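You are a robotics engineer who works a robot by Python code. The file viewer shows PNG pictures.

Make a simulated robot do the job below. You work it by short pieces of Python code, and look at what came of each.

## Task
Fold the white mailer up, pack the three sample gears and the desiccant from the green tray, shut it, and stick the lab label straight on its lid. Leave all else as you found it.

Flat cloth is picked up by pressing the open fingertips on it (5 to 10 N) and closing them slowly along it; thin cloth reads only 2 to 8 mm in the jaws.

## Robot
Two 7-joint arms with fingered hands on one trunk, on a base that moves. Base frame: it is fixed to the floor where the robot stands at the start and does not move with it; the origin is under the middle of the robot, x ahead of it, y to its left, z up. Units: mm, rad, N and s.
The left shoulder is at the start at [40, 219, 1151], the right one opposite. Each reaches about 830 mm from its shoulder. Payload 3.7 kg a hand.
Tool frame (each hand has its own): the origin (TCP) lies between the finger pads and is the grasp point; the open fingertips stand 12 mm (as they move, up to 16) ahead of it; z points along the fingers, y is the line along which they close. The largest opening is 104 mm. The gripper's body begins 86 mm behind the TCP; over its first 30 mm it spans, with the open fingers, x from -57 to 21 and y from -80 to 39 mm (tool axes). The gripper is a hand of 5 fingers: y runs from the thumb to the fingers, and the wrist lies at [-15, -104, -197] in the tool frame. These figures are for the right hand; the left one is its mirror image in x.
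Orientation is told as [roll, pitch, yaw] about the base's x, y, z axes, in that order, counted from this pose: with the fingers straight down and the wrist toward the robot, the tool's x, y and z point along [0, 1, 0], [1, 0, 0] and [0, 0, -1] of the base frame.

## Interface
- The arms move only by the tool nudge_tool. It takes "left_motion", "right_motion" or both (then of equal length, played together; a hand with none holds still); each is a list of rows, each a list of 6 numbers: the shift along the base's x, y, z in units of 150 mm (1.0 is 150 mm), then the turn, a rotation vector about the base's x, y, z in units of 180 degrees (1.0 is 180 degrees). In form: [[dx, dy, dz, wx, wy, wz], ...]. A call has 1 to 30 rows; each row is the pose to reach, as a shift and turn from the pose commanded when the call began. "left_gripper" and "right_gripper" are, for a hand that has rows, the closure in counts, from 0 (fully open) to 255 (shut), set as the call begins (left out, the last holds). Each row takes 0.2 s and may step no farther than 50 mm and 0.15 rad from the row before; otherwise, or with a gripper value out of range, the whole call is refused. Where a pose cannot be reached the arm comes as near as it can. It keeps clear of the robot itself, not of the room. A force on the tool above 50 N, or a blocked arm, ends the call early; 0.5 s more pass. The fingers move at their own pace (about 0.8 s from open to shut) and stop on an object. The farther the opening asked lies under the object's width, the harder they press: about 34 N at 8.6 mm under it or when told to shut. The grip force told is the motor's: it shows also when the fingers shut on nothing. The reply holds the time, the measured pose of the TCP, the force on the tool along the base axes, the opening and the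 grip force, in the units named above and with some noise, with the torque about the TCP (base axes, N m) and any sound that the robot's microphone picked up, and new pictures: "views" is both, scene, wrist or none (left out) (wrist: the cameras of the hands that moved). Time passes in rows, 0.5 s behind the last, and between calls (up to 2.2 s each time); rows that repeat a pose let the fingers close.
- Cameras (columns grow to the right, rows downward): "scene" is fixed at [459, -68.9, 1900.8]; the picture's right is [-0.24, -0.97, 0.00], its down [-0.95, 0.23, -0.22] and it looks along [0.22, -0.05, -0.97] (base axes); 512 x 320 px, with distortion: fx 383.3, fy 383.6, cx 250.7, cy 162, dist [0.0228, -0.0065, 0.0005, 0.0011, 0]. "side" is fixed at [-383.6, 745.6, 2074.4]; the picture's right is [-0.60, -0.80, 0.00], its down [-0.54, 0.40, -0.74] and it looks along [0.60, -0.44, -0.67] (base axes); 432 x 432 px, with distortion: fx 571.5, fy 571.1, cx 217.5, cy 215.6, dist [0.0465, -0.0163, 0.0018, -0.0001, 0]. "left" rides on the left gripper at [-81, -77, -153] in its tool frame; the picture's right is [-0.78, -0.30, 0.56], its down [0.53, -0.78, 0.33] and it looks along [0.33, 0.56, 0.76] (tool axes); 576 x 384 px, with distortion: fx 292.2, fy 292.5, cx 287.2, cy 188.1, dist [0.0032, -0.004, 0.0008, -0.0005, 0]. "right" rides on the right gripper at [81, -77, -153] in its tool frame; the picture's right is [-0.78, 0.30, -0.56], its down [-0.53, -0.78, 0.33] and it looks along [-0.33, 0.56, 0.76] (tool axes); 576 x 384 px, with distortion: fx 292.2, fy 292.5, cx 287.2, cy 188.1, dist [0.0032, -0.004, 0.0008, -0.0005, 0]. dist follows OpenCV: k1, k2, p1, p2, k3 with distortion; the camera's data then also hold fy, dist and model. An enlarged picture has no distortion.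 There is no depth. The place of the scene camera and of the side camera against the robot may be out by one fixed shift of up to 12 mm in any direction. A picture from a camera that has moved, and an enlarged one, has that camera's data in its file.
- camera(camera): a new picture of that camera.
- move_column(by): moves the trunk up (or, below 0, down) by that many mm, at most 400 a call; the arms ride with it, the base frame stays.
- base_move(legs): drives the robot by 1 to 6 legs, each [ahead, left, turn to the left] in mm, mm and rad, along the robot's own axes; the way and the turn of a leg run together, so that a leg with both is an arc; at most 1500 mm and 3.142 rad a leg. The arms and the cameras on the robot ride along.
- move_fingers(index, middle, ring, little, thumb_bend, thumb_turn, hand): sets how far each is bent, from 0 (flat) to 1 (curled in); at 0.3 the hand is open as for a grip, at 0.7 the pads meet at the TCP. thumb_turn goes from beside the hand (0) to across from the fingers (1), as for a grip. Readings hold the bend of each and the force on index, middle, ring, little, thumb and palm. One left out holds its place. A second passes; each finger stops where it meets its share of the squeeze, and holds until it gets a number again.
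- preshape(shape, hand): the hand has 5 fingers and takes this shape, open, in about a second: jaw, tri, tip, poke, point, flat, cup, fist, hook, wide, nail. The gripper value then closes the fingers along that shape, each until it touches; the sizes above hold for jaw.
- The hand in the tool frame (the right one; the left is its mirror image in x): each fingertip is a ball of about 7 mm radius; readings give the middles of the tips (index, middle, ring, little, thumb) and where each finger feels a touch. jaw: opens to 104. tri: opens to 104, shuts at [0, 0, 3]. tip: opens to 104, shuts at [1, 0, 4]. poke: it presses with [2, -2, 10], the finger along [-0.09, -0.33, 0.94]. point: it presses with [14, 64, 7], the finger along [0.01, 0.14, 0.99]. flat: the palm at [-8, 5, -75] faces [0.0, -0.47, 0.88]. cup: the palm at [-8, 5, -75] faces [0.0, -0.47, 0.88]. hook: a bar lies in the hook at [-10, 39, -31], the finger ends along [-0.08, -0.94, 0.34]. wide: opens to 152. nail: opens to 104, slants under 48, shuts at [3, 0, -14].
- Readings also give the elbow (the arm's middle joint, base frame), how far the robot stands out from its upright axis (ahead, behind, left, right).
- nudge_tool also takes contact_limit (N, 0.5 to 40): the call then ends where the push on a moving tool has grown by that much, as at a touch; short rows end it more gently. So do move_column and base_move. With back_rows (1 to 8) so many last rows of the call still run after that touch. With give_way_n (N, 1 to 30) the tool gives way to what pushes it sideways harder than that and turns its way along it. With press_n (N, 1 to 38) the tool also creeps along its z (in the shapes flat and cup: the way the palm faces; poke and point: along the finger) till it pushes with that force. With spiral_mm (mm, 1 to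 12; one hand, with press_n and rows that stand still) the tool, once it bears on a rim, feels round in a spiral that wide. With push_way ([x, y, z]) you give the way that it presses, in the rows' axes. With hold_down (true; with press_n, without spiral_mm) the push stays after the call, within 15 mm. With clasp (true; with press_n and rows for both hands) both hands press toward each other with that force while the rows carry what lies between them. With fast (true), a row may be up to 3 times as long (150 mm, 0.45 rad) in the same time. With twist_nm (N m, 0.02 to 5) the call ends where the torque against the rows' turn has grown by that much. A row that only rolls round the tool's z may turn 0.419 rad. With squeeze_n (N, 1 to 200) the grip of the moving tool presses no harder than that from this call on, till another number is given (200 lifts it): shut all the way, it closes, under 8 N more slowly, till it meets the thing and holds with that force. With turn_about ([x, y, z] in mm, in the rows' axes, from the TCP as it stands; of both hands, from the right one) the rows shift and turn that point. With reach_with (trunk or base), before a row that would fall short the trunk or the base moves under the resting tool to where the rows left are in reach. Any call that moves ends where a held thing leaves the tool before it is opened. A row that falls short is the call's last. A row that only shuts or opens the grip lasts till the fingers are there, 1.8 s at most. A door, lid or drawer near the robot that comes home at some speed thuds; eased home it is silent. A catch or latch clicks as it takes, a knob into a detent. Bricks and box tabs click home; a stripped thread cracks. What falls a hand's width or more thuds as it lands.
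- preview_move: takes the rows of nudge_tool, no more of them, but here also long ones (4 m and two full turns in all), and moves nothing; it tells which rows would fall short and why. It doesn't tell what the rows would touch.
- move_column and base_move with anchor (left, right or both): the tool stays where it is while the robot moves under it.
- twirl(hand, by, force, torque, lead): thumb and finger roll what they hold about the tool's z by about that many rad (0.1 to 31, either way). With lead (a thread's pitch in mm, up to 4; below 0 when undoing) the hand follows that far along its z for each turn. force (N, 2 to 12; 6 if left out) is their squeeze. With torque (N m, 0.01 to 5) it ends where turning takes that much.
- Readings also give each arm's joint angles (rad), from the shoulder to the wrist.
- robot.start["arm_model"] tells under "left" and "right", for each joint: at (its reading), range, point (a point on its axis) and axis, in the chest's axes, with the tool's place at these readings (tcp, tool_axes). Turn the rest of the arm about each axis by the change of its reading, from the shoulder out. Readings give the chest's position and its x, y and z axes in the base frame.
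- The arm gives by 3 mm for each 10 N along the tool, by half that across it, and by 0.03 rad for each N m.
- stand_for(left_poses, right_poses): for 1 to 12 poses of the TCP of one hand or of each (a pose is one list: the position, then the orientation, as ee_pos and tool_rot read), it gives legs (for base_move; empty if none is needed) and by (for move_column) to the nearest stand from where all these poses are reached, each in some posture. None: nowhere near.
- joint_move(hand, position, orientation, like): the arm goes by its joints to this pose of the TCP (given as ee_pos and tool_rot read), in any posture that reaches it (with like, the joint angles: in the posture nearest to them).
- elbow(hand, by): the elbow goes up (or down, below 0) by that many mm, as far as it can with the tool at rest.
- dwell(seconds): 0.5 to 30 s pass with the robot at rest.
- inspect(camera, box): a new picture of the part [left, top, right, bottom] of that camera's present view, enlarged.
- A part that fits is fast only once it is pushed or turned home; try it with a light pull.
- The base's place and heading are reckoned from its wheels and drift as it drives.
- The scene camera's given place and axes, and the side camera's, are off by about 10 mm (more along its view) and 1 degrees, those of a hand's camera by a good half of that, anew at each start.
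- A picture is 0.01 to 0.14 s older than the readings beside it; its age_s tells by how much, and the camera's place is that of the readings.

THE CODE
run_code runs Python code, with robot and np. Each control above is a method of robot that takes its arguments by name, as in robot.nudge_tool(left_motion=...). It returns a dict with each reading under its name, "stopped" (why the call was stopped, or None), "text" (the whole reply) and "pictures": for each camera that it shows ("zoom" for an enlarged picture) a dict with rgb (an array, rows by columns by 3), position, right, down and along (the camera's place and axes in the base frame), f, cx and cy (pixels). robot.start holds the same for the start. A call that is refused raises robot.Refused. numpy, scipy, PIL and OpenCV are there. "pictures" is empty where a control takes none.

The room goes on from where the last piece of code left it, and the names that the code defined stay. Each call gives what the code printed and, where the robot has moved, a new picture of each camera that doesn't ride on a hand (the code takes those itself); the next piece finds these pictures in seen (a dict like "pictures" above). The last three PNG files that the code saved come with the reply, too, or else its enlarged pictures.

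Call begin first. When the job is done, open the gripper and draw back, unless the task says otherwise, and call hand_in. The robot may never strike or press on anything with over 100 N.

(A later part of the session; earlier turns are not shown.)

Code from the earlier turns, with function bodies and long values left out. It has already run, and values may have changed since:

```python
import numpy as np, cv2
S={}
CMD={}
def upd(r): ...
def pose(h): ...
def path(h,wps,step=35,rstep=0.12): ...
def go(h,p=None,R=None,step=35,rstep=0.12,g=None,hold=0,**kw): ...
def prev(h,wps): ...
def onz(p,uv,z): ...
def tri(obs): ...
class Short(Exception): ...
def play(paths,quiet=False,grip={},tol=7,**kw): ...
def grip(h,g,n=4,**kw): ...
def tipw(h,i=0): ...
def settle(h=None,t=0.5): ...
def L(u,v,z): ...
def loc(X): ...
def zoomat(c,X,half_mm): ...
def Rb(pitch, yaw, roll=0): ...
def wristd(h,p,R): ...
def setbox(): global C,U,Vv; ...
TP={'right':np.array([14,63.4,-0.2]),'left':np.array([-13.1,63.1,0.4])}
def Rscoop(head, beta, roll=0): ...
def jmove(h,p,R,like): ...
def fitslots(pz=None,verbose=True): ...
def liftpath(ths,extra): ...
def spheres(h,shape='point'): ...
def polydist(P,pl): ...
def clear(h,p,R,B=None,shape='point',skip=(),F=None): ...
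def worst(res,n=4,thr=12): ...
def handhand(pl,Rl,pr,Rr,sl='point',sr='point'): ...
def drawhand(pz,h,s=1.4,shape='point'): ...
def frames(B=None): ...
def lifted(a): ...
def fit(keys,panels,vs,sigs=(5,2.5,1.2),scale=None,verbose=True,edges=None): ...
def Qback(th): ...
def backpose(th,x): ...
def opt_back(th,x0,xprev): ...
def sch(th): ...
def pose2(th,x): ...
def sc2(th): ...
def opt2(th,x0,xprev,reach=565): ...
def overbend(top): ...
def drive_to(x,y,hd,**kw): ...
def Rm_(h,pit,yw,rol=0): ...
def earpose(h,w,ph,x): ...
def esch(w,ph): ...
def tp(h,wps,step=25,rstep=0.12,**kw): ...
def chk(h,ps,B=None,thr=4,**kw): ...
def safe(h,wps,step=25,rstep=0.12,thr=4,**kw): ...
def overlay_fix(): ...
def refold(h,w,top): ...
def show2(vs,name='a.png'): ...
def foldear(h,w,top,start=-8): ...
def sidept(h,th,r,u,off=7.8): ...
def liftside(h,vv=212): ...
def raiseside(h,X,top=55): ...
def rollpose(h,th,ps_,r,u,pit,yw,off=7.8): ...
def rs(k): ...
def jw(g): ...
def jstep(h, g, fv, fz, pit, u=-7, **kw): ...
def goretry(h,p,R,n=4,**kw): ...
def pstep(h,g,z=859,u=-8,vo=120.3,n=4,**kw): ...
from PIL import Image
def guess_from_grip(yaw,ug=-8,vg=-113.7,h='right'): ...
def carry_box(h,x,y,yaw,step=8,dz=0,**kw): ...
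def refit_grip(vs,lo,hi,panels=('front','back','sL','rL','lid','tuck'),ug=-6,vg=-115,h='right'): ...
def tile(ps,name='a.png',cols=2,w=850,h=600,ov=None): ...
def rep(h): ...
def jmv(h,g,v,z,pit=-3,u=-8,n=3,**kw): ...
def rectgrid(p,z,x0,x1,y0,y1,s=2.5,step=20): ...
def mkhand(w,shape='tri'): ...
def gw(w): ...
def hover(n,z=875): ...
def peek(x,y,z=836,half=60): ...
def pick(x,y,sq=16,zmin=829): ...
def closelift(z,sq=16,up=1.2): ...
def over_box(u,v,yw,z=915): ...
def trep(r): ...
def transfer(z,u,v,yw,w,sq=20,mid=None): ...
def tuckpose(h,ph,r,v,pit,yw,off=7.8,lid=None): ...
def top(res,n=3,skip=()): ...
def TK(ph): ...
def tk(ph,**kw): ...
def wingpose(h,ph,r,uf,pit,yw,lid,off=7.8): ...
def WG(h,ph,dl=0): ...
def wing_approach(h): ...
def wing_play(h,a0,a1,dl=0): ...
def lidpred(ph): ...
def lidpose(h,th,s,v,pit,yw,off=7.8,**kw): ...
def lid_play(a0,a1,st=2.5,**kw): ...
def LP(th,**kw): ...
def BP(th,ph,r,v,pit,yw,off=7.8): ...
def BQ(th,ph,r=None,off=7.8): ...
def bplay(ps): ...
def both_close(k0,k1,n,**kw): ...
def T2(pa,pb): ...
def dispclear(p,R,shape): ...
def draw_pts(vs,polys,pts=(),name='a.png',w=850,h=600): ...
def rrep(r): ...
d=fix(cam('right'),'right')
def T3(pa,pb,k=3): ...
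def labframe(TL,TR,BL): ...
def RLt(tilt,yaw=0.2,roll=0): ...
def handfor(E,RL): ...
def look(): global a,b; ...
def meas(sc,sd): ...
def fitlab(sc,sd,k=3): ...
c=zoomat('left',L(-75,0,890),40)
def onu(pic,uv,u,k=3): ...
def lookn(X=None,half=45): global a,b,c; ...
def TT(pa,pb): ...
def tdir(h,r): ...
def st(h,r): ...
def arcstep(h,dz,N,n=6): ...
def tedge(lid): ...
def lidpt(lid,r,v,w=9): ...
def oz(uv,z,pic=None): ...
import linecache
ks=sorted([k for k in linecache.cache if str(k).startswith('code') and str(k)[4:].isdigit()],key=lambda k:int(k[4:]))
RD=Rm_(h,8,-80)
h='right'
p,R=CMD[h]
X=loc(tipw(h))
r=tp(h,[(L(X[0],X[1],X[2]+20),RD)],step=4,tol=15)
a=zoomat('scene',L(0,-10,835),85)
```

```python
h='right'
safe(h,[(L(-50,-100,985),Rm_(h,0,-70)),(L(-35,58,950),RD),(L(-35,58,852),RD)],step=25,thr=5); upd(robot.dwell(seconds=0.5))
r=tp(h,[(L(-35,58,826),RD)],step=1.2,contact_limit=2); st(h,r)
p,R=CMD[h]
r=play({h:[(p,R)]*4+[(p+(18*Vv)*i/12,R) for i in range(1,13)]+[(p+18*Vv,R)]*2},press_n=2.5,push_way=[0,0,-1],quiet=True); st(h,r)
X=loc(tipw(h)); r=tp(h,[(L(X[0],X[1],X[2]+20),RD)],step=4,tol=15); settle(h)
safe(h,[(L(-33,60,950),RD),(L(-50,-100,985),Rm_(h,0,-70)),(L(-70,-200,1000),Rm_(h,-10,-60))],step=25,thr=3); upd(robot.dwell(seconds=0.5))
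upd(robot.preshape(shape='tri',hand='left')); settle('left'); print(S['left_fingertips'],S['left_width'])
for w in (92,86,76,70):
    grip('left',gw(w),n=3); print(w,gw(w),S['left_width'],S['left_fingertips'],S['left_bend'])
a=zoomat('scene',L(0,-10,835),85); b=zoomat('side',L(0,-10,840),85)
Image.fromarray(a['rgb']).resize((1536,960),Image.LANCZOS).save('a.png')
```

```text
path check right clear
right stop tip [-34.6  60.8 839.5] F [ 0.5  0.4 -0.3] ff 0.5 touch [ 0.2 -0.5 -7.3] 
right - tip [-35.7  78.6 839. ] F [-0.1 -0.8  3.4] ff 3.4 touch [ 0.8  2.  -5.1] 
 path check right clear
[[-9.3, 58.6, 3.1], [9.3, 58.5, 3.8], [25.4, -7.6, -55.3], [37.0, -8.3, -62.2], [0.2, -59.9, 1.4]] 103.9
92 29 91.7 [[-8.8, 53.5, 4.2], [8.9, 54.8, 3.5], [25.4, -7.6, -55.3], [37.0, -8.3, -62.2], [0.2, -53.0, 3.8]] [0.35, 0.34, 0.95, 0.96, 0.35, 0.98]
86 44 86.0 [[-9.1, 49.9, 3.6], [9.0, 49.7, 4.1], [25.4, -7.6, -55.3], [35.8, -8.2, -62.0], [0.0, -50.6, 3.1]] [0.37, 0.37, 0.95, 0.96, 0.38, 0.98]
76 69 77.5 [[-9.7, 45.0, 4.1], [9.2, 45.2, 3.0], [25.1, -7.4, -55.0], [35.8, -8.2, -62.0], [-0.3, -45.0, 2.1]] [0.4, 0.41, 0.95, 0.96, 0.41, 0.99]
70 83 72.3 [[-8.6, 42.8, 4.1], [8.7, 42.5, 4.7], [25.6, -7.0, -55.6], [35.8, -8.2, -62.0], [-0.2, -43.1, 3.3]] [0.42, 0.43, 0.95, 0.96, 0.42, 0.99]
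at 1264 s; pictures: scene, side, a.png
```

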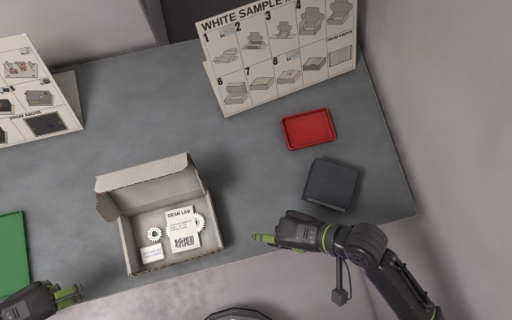

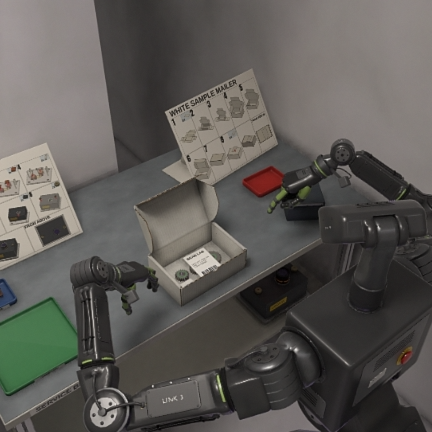

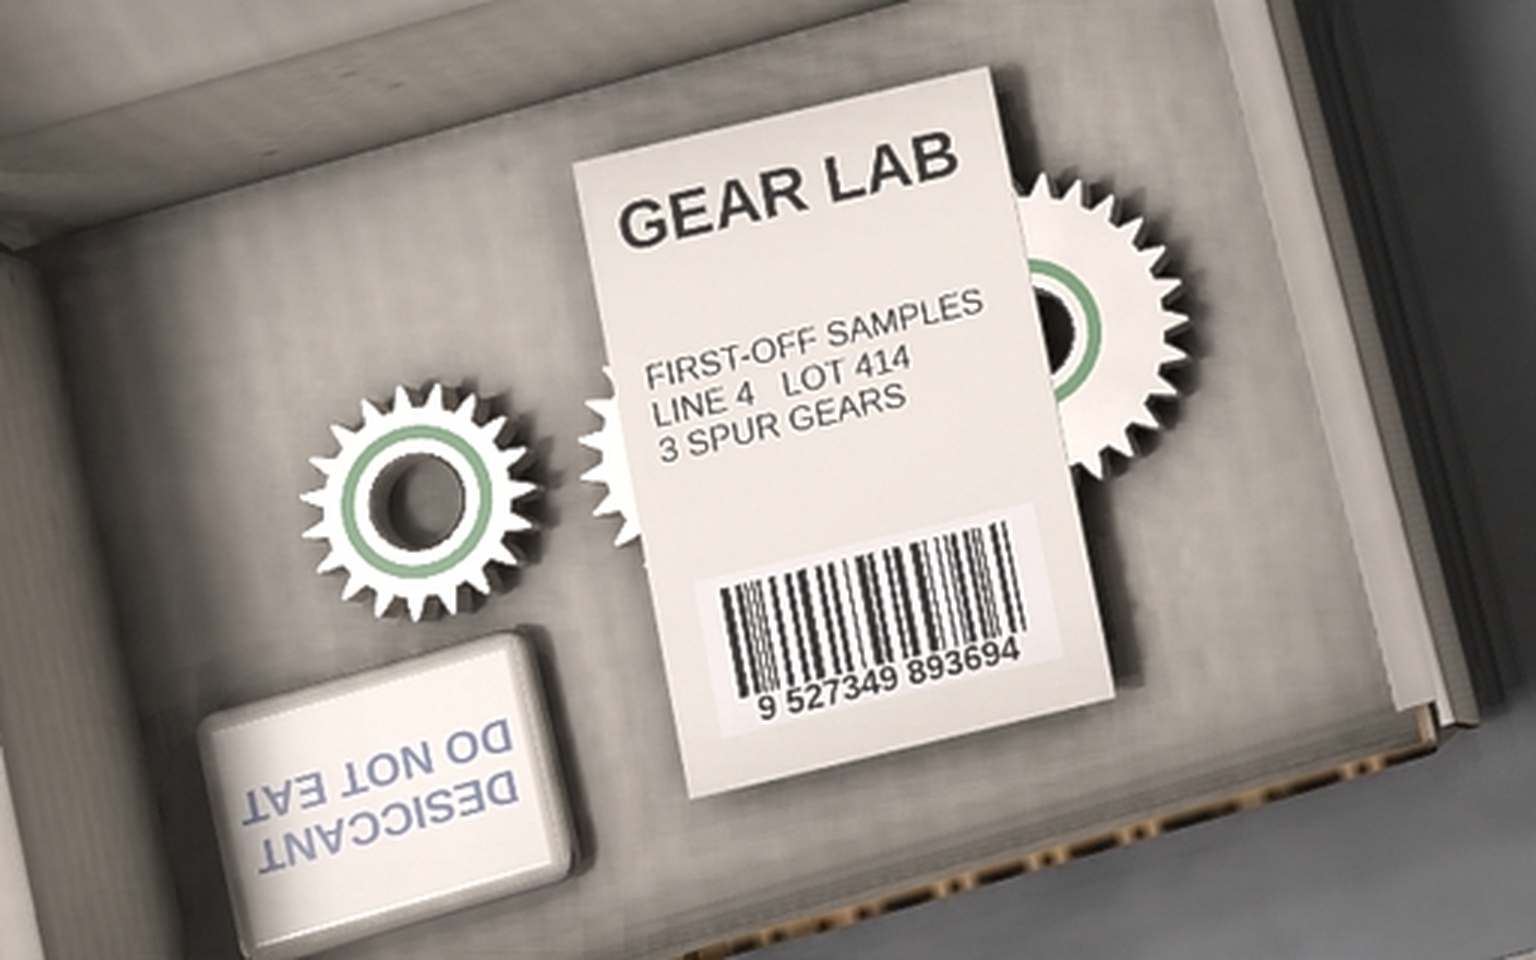

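```python
h='left'; grip(h,gw(87),n=3); RG=Rb(0,-92.7); PG=L(-35.5,-22.4,836)
print(top(clear(h,PG,RG,shape=mkhand(87)),5,skip=[(k,o) for k in ('idx3','mid3','th3','idx2','mid2') for o in ('base','table')]),wristd(h,PG,RG))
ps=path(h,[(L(-60,150,985),Rb(0,-85)),(L(-40,-22,960),RG),(PG+[0,0,30],RG)],step=20)
print(chk(h,ps,shape=mkhand(87),thr=5))
prev(h,[(L(-60,150,985),Rb(0,-85)),(L(-40,-22,960),RG),(PG,RG)]);
```

```text
[(18, 'idx1', 'front'), (19, 'idx2', 'front'), (23, 'idx3', 'front'), (24, 'mid2', 'rR'), (24, 'mid2', 'eFR')] 538.7996734882065
 path check left clear

every row is in reach
left fingertips at the last pose, as now bent (base frame): [[517.0, 37.0, 830.0], [535.0, 37.0, 832.0], [551.0, 94.0, 891.0], [562.0, 95.0, 898.0], [526.0, 139.0, 833.0]]
at 1265 s; pictures: scene, side
```

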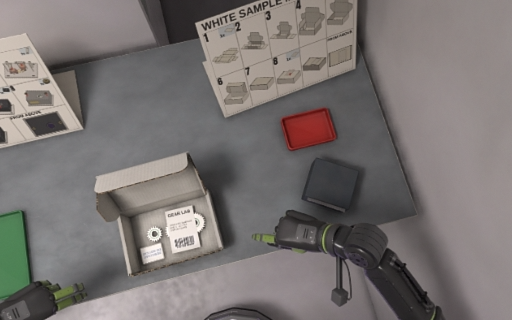

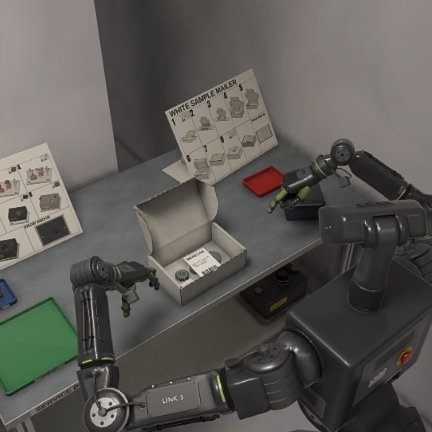

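```python
h='left'
play({h:ps},quiet=True); go(h,PG+[0,0,20],RG,step=3,quiet=True,contact_limit=2); upd(robot.dwell(seconds=0.5))
def tips(h): return [loc(tipw(h,i)).round(1) for i in (0,1,4)]
print(tips(h),S['left_width'])
def lookg(X,half=70,cams=('scene','side','left','right')):
    global a,b,c,d
    out=[zoomat(k,X,half) for k in cams]; a,b,c=out[:3]
    W=Image.new('RGB',(2000,1500))
    W.paste(Image.fromarray(a['rgb']).resize((1024,640),Image.LANCZOS),(0,0)); W.paste(Image.fromarray(b['rgb']).resize((864,864),Image.LANCZOS),(1100,0))
    W.paste(Image.fromarray(c['rgb']).resize((1152,768),Image.LANCZOS),(0,700))
    if len(out)>3: d=out[3]; W.paste(Image.fromarray(d['rgb']).resize((840,560),Image.LANCZOS),(1160,900))
    W.save('a.png')
lookg(L(-25,-22,840))
```

```text
[array([-46.8, -70.1, 850.8]), array([-28.8, -71.7, 852. ]), array([-32.7,  30.3, 852.4])] 88.7
at 1272 s; pictures: scene, side, a.png
```

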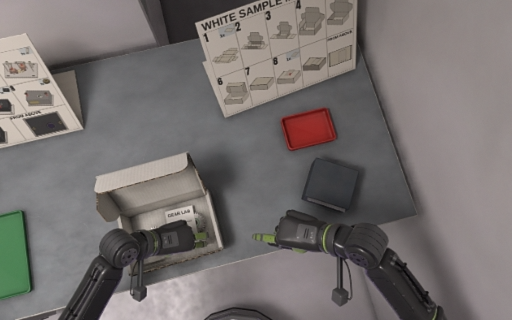

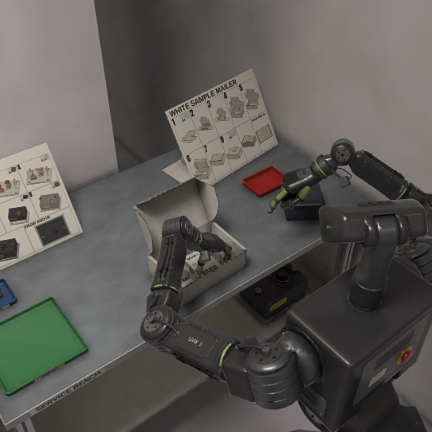

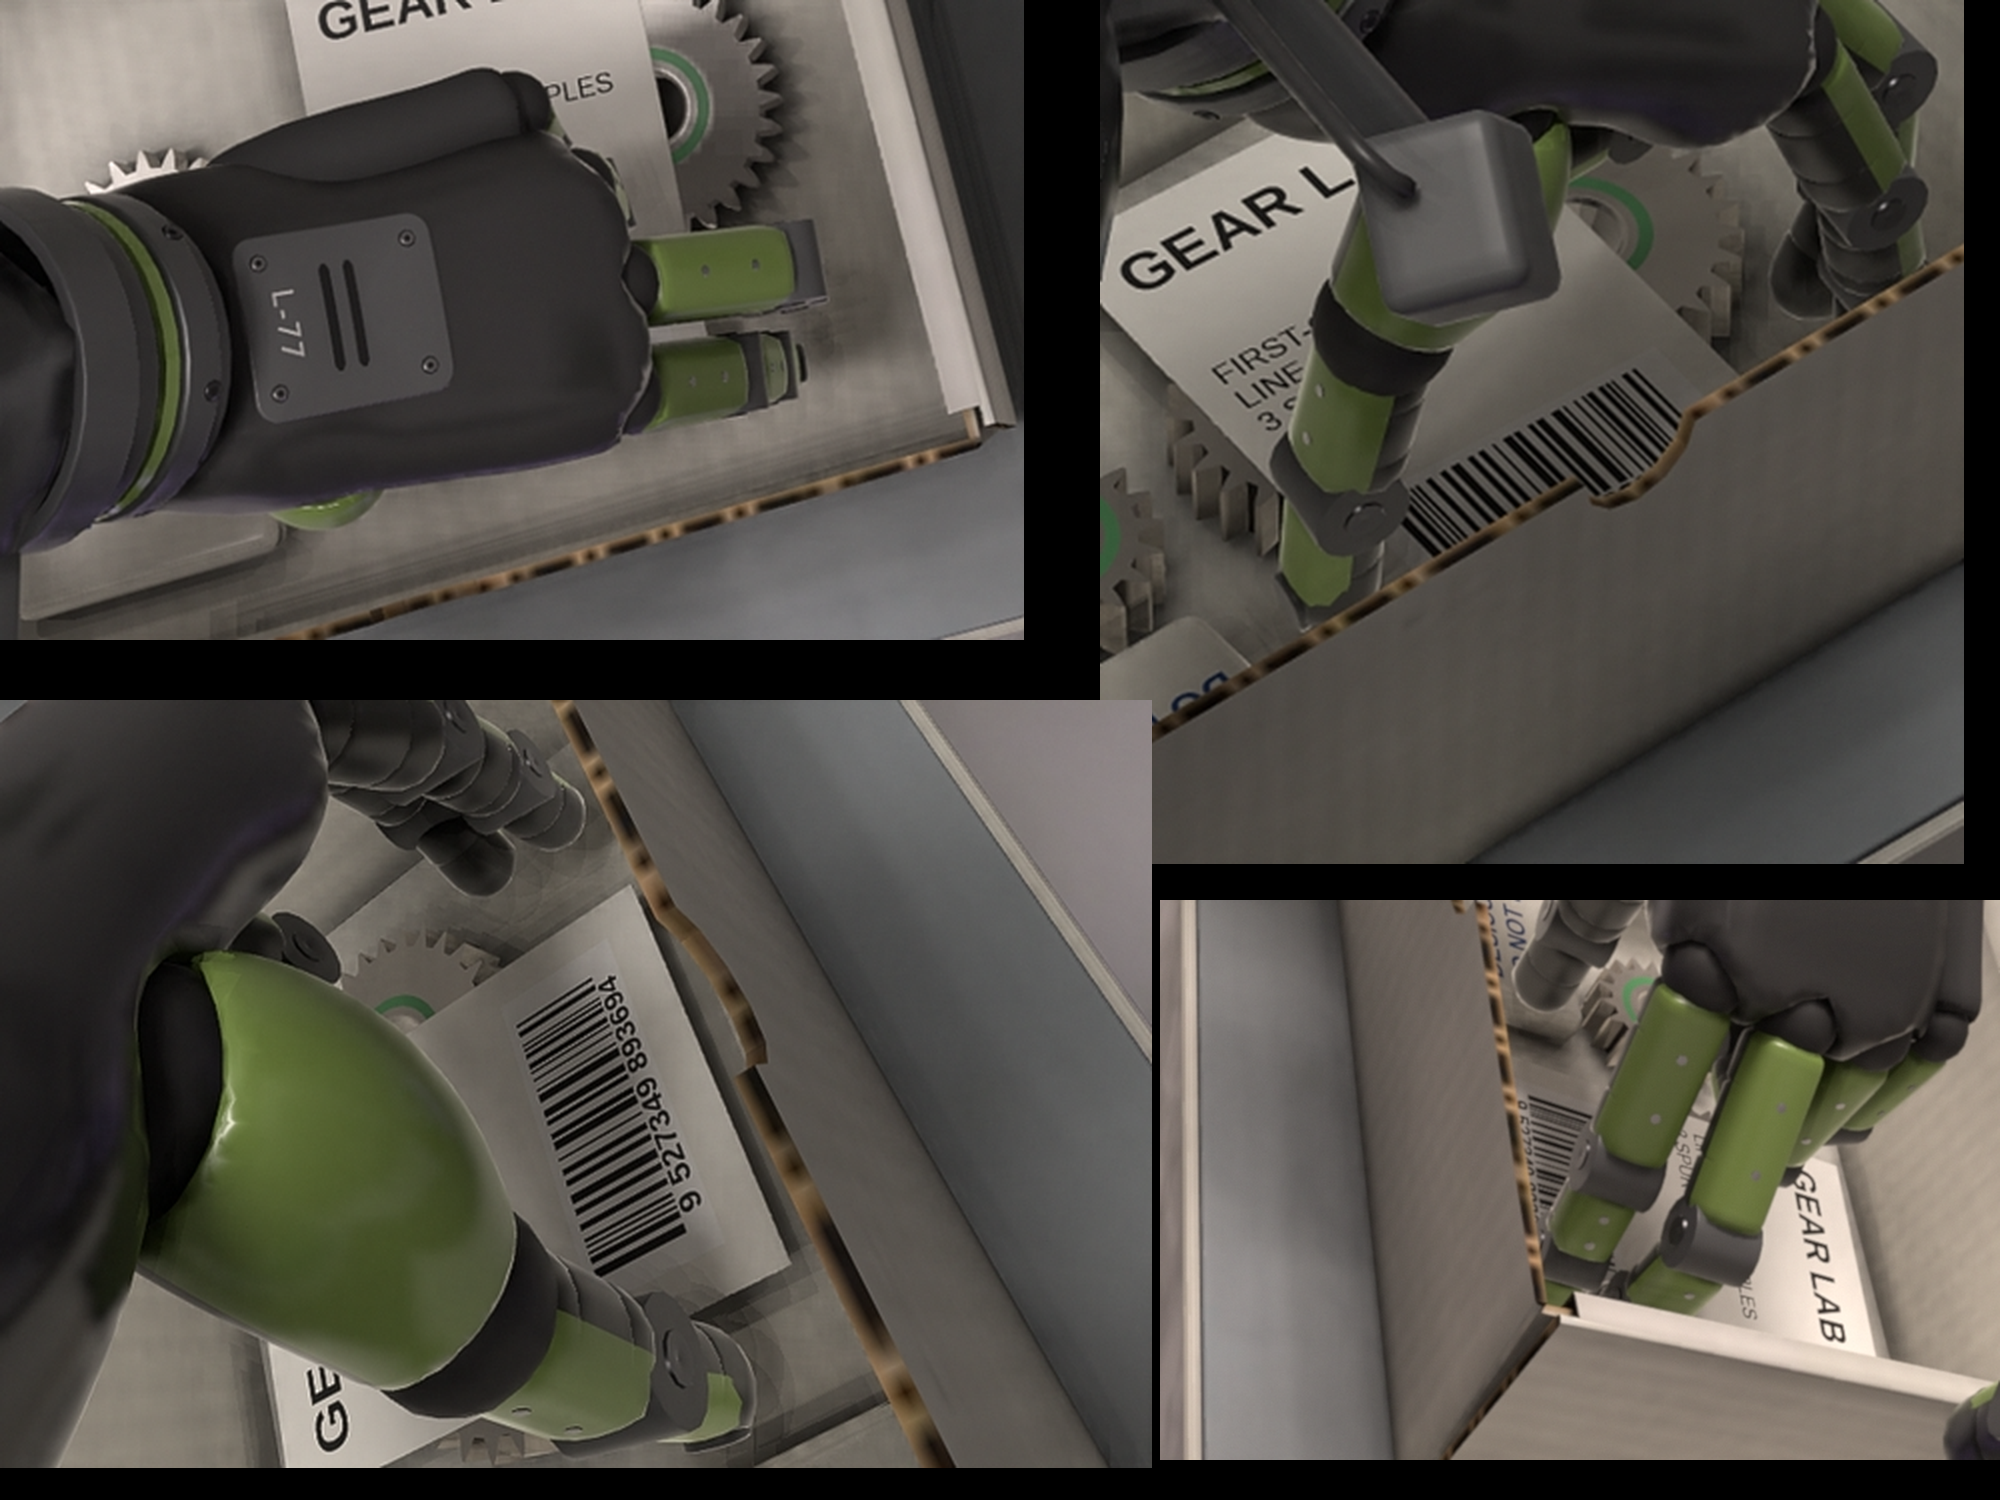

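```python
h='left'
print('index tip in scene',loc(onz(a,np.array([[772,366]])/2-0.25,848)[0]).round(1))
print('thumb', loc(tri([(b,np.array([[1332-1100,585]])/2-0.25),(c,np.array([[712,1378-700]])/2-0.25)])[0]).round(1))
print('label by left cam',[loc(onz(c,np.array([x])/2-0.25,832)[0]).round(1) for x in ((790,570),(635,187))], 'index',loc(onz(c,np.array([(552,120)])/2-0.25,850.8)[0]).round(1),'thumb',loc(onz(c,np.array([(712,678)])/2-0.25,852.4)[0]).round(1))
r=go(h,PG+[0,0,7]+0.7*Vv,RG,step=2,quiet=True,contact_limit=1.5); upd(robot.dwell(seconds=0.5)); print(r['stopped'],tips(h),S['left_finger forces'])
lookg(L(-25,-22,840))
```

```text
index tip in scene [-48.3 -73.8 848. ]
thumb [-38.2  33.1 856.1]
label by left cam [array([-44.5,  21.3, 832. ]), array([-48.7, -55.3, 832. ])] index [-45.9 -66.6 850.8] thumb [-34.5  33.5 852.4]
None [array([-46.7, -70.2, 836.4]), array([-28.7, -71.8, 837.6]), array([-32.6,  30.2, 838. ])] [0.0, 0.0, 0.1, 0.1, 0.0, 0.0]
at 1274 s; pictures: scene, side, a.png
```

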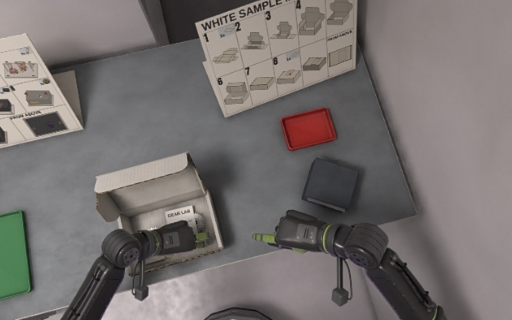

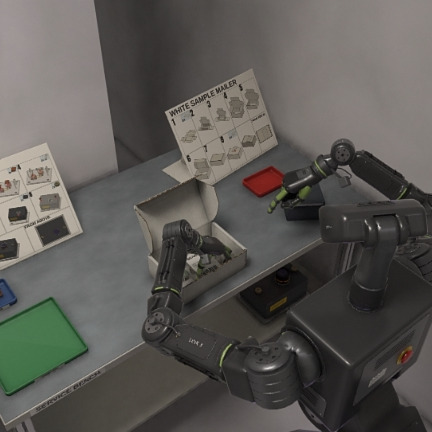

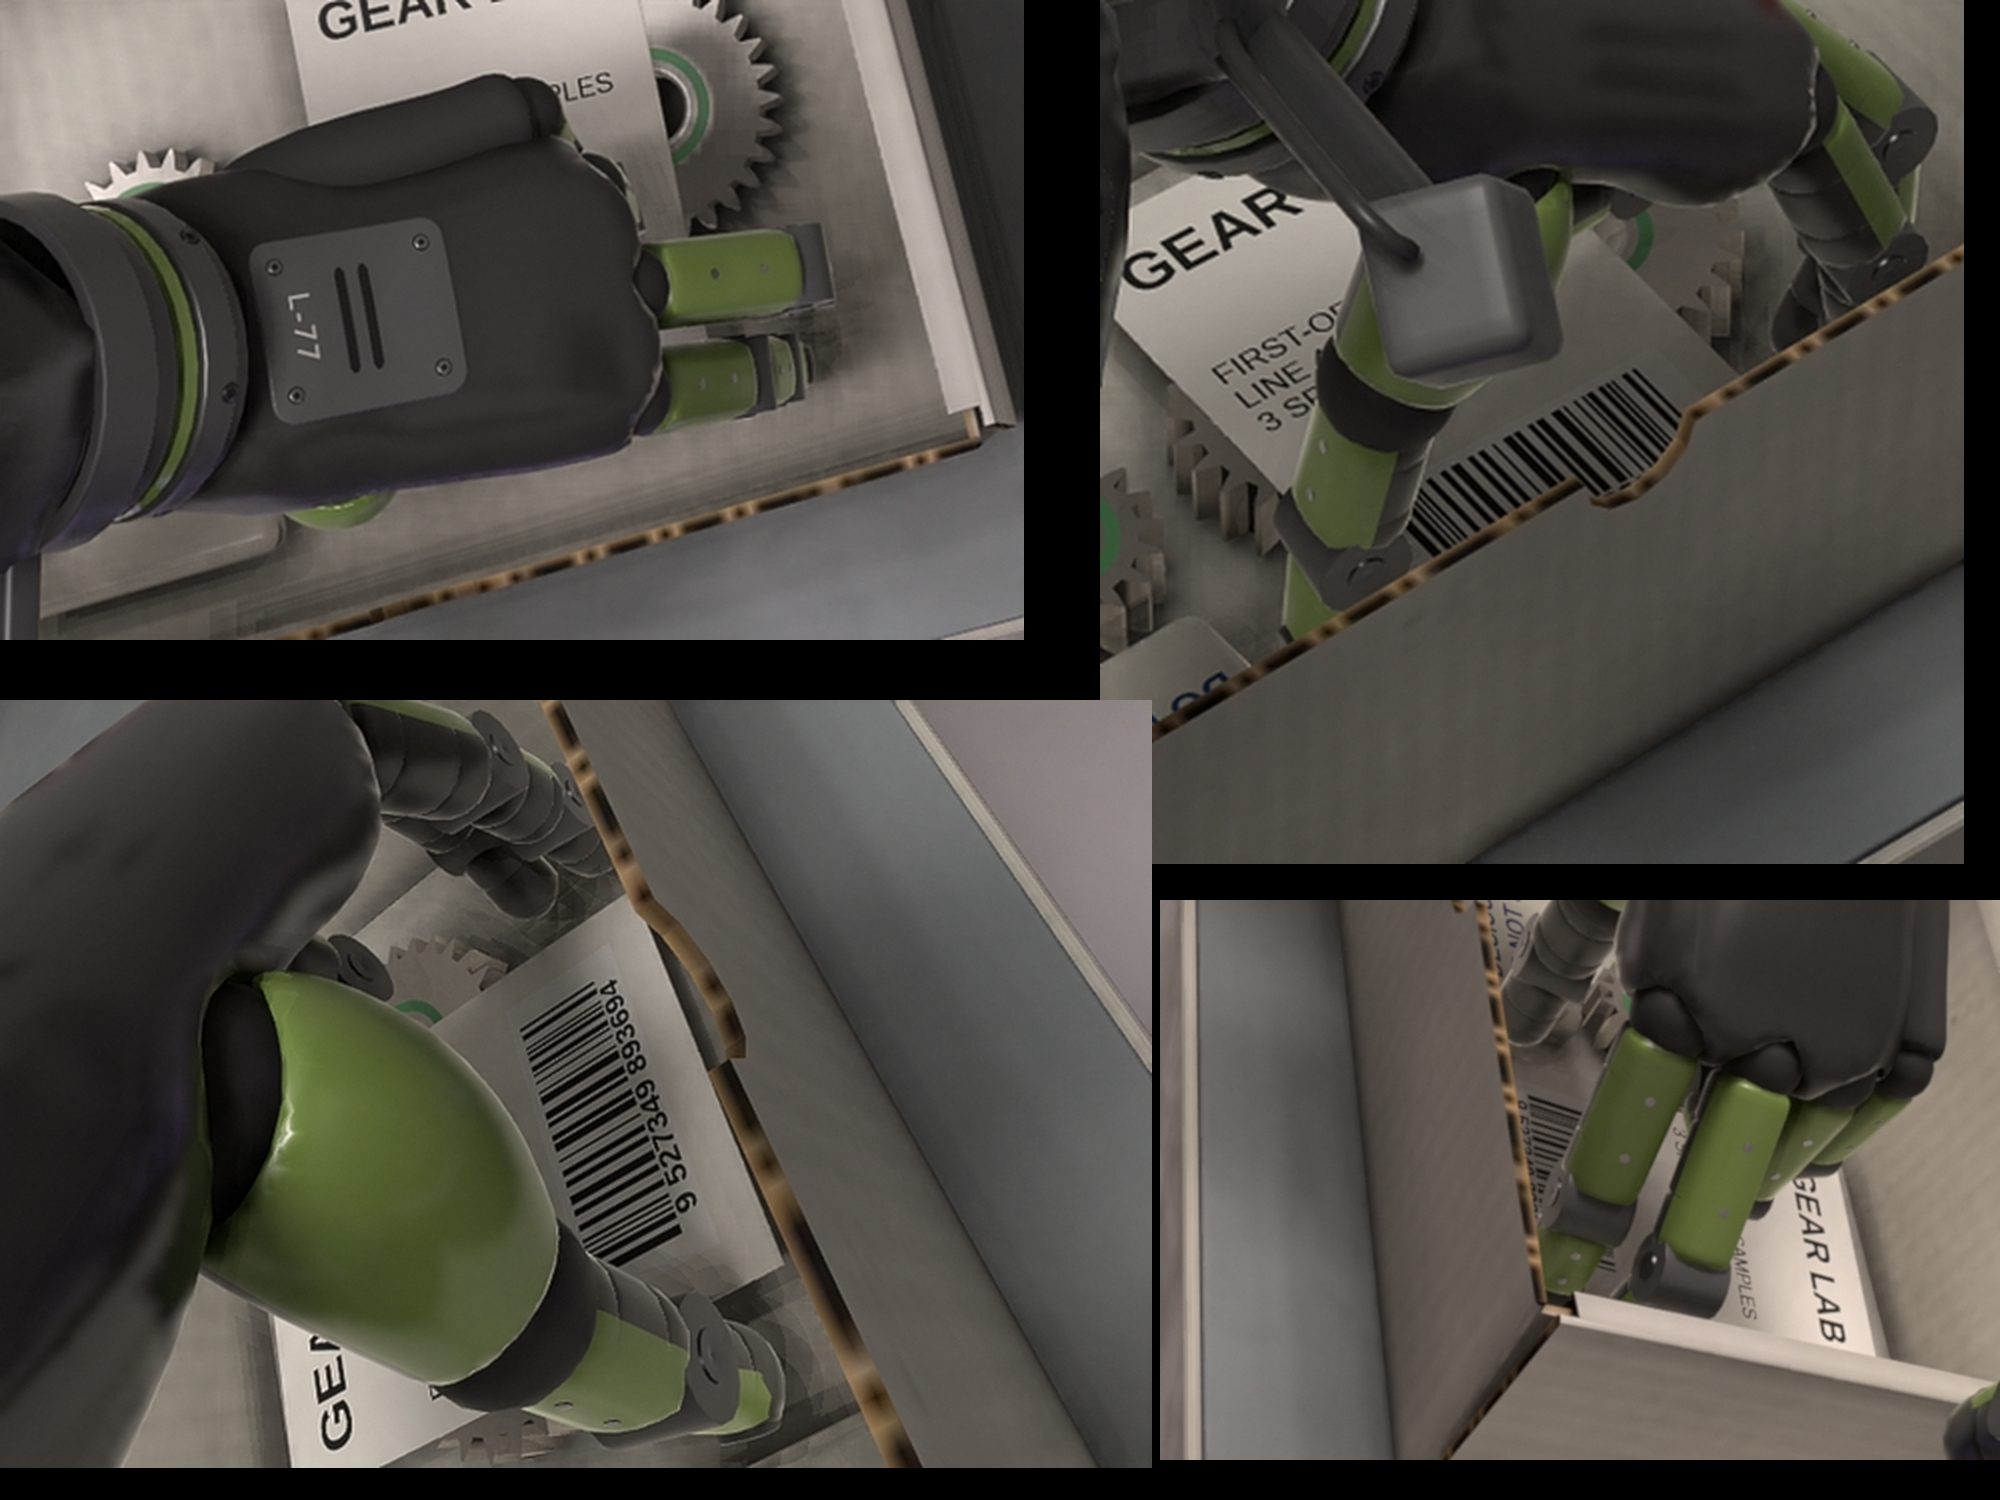

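```python
h='left'; PG2=PG+2.5*U+0.7*Vv
r=go(h,PG2+[0,0,7],RG,step=1,quiet=True,contact_limit=1.5)
r=go(h,PG2+[0,0,-8],RG,step=0.8,quiet=True,contact_limit=1.5); print(r['stopped']); r=upd(robot.dwell(seconds=0.5)); print(tips(h),S['left_finger forces'],r.get('left_touch'),S['left_ft_force'],loc(pose(h)[0]),loc(CMD[h][0]))
lookg(L(-25,-22,840))
```

```text
stopped in row 13 (left hand): the force on the tool changed by as much as was asked; the commanded pose now lies on the row's line, as far along as the tool got
[array([-44.2, -69. , 830.9]), array([-26.8, -71.8, 831.4]), array([-30.2,  31.5, 832.5])] [0.0, 0.6, 0.0, 0.1, 0.1, 0.0] [None, [10.4, 52.3, 12.2], None, None, None] [-0.2, -0.6, 0.7] [-33.03 -20.27 835.7 ] [-32.58 -21.39 835.3 ]
at 1279 s; pictures: scene, side, a.png
```

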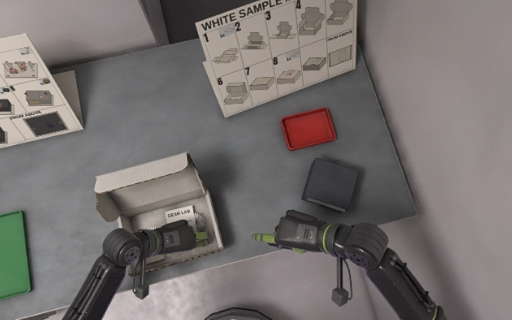

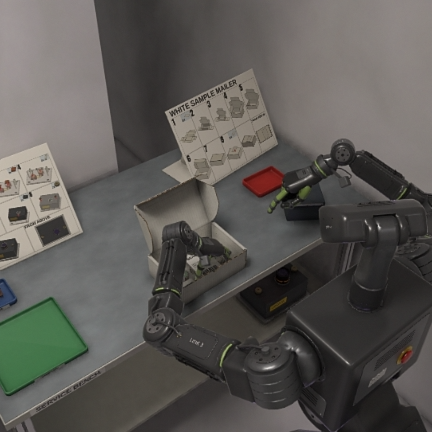

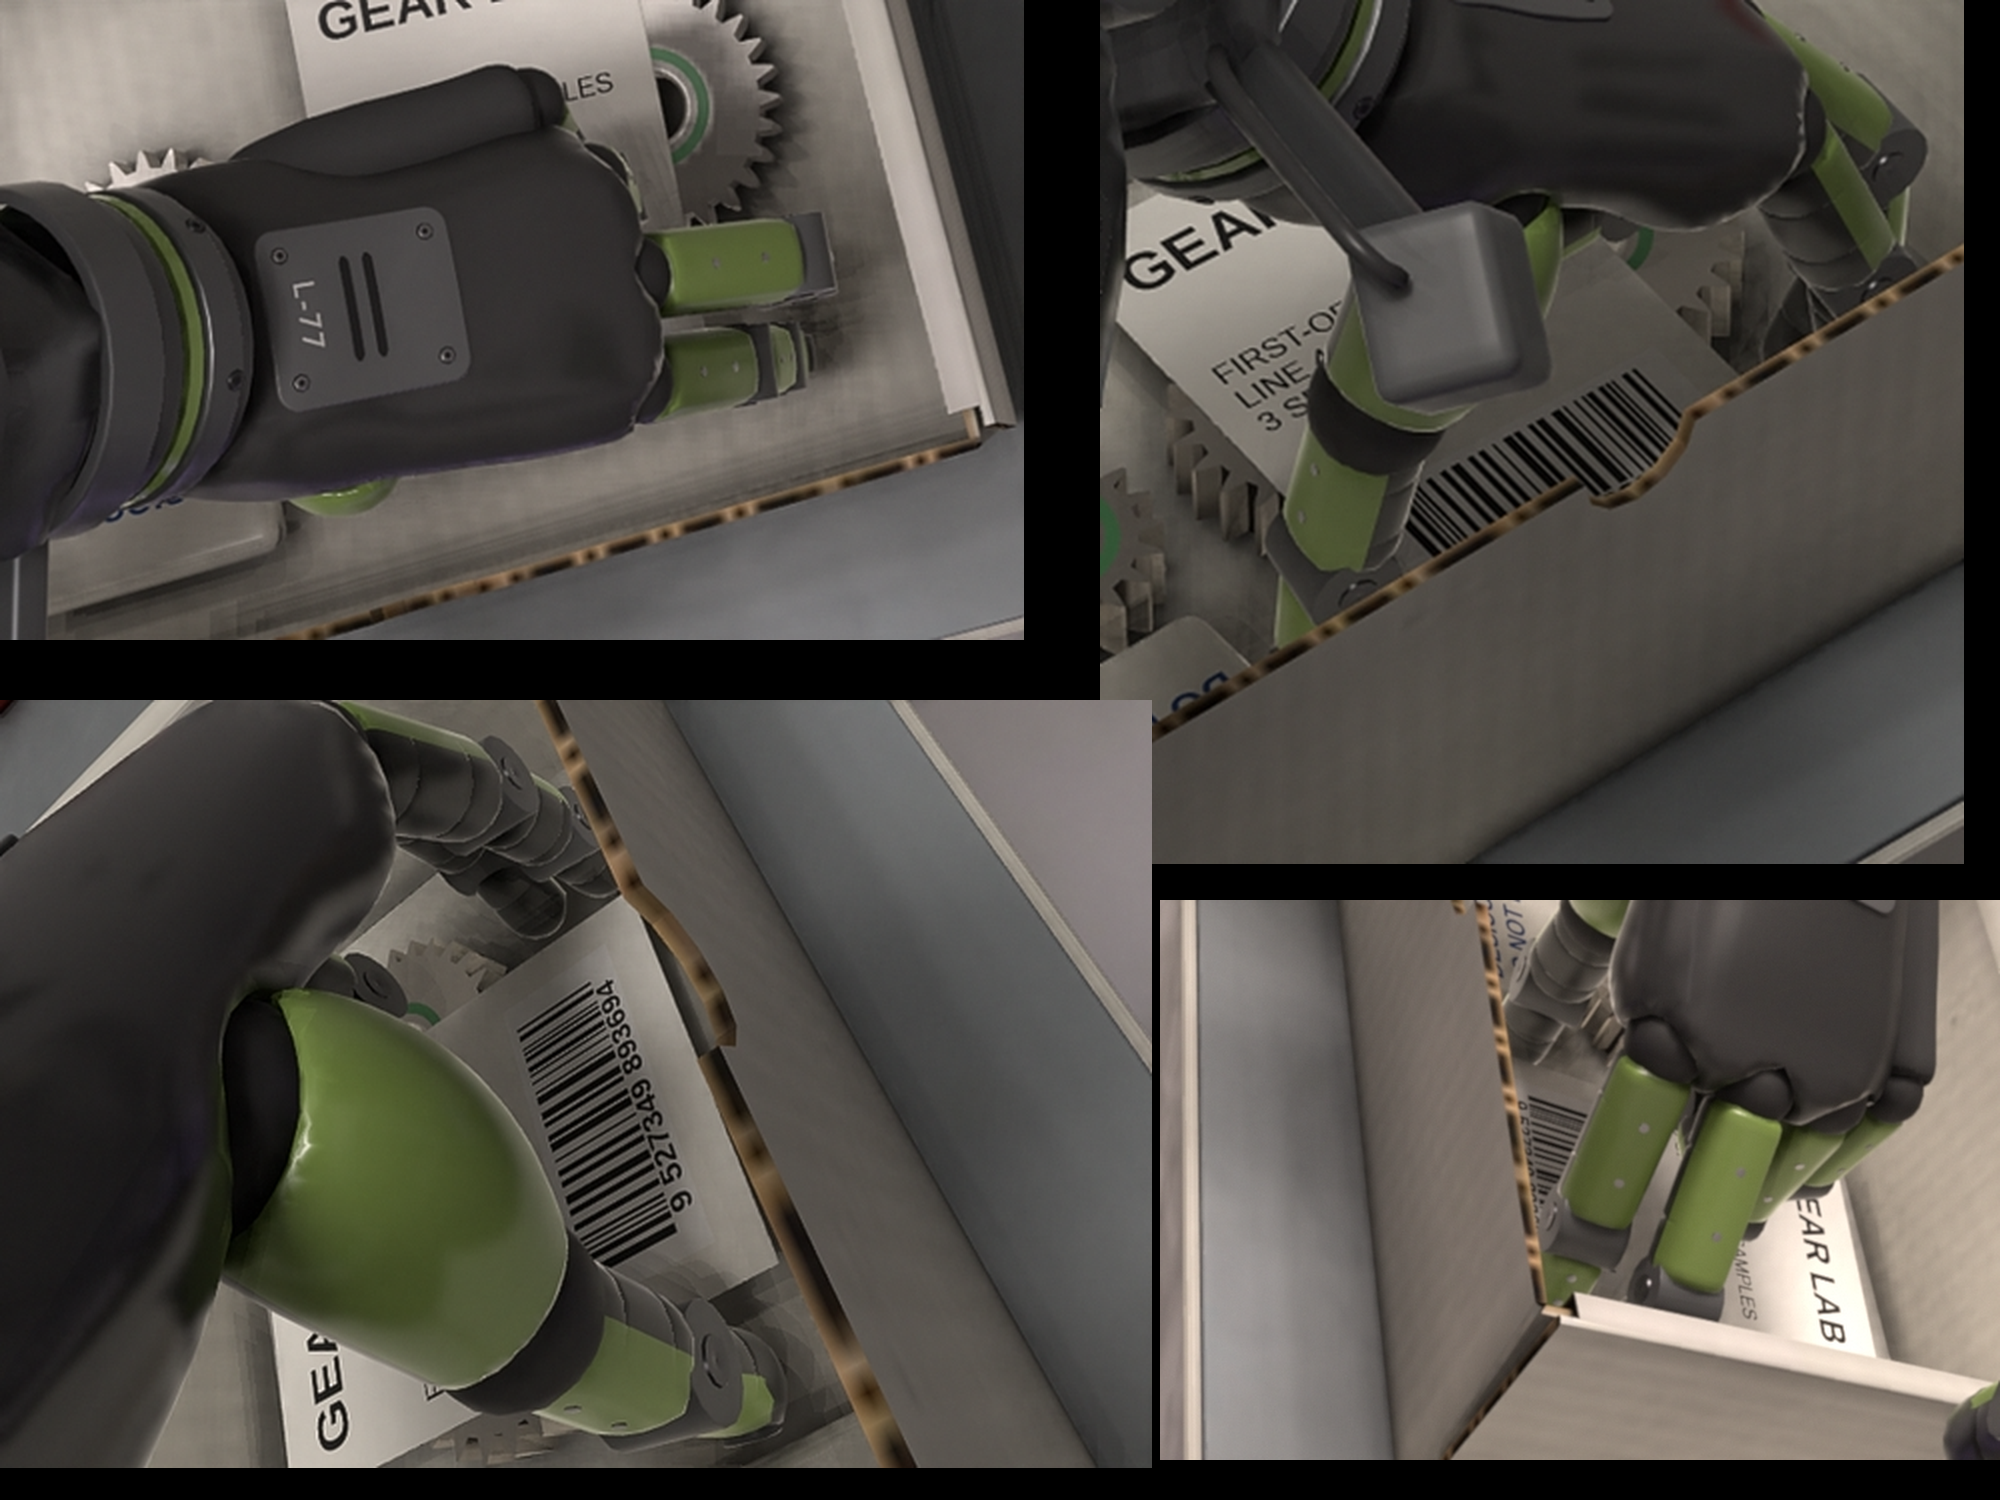

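```python
h='left'; p,R=CMD[h]
go(h,p+[0,0,3.8],R,step=1.5,quiet=True,hold=2); upd(robot.dwell(seconds=0.5)); print(tips(h),loc(pose(h)[0]))
r=grip(h,255,n=6,squeeze_n=4); print(r['stopped'],S['left_width'],S['left_grip_force'],S['left_finger forces'],r.get('left_touch'),S['left_fingertips']); print(tips(h))
lookg(L(-25,-22,840))
```

```text
[array([-44.4, -70.7, 834. ]), array([-27. , -73.6, 834.5]), array([-30.3,  29.7, 835.6])] [-33.21 -22.06 838.8 ]
None 57.3 4.3 [1.6, 1.5, 0.0, 0.1, 3.7, 0.0] [[-5.5, 31.7, 11.7], [9.8, 32.5, 5.7], None, None, [0.8, -42.4, 11.1]] [[-8.8, 29.8, 3.9], [8.9, 38.4, 4.1], [25.0, -7.3, -57.5], [36.6, -8.1, -64.2], [-0.8, -39.8, 1.6]]
[array([-43.4, -51.2, 835. ]), array([-26.2, -60.6, 834.9]), array([-32. ,  17.9, 837.7])]
at 1283 s; pictures: scene, side, a.png
```

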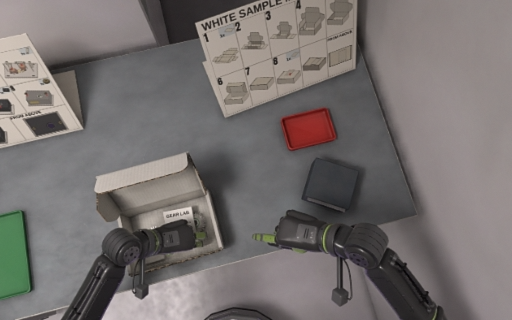

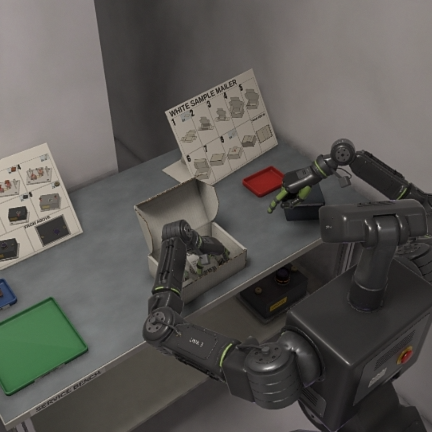

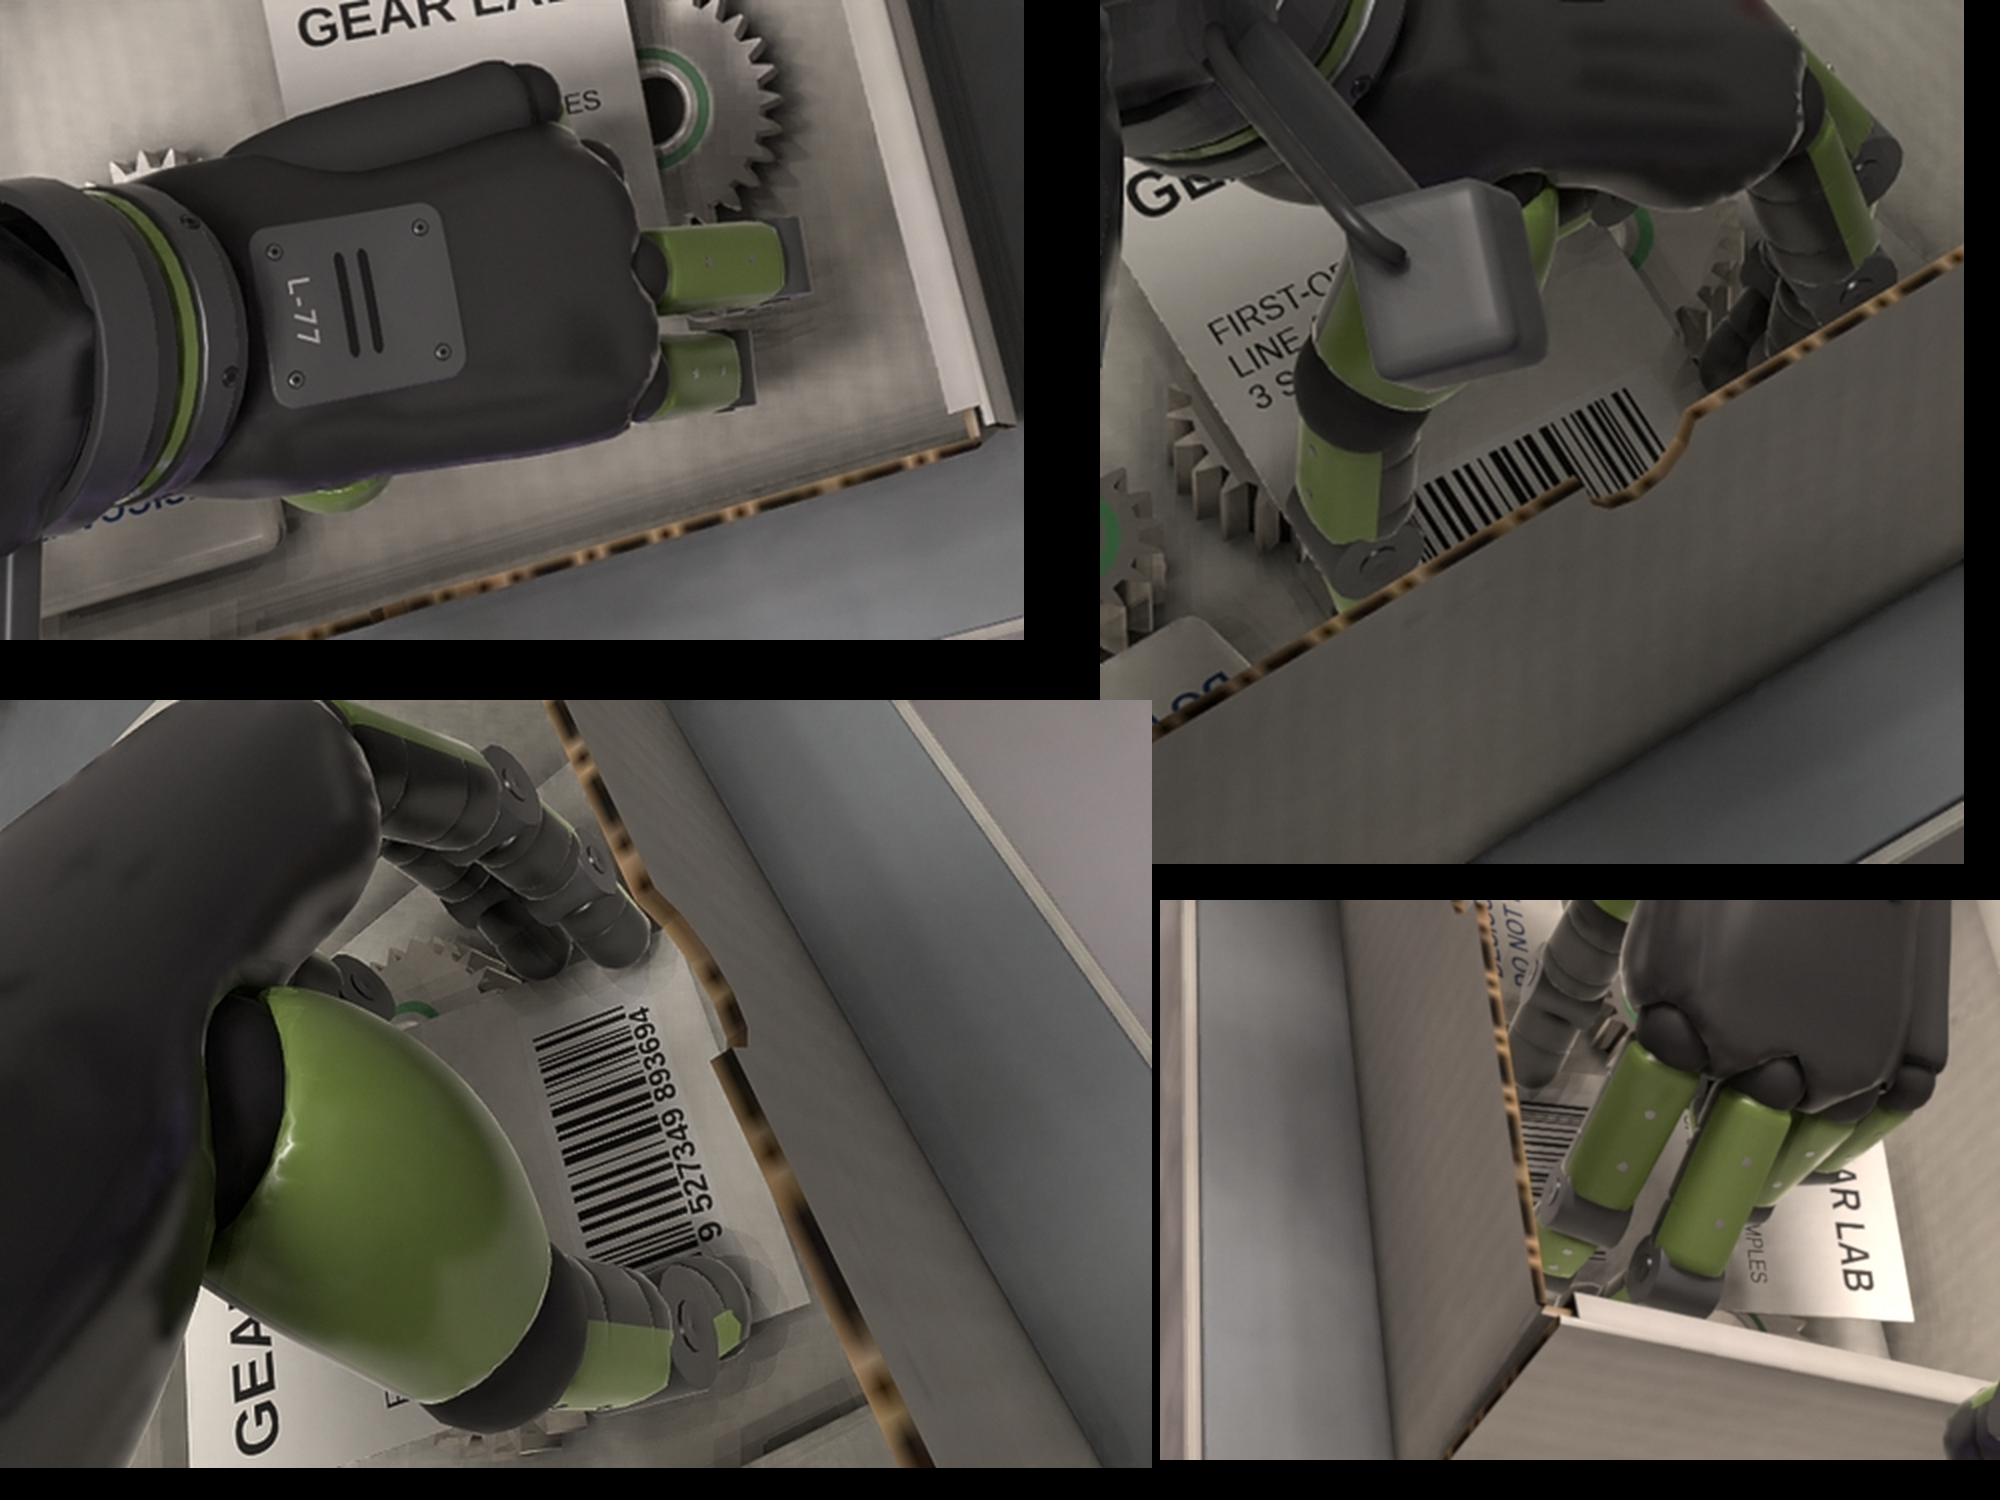

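```python
h='left'
r=grip(h,gw(64),n=3); print(r['stopped'],S['left_width'],S['left_finger forces'])
p,R=CMD[h]
try: go(h,p+[0,0,14],R,step=1,quiet=True)
except Short as e: print(e)
print(S['left_width'],S['left_finger forces'],tips(h))
r=grip(h,gw(90),n=3); lookg(L(-15,-22,840),80)
```

```text
None 64.2 [0.1, 0.1, 0.0, 0.0, 0.6, 0.0]
63.8 [0.1, 0.0, 0.1, 0.0, 0.0, 0.0] [array([-42.1, -60.9, 848.6]), array([-24.7, -60.1, 849.1]), array([-29.6,  18.3, 849.6])]
at 1288 s; pictures: scene, side, a.png
```

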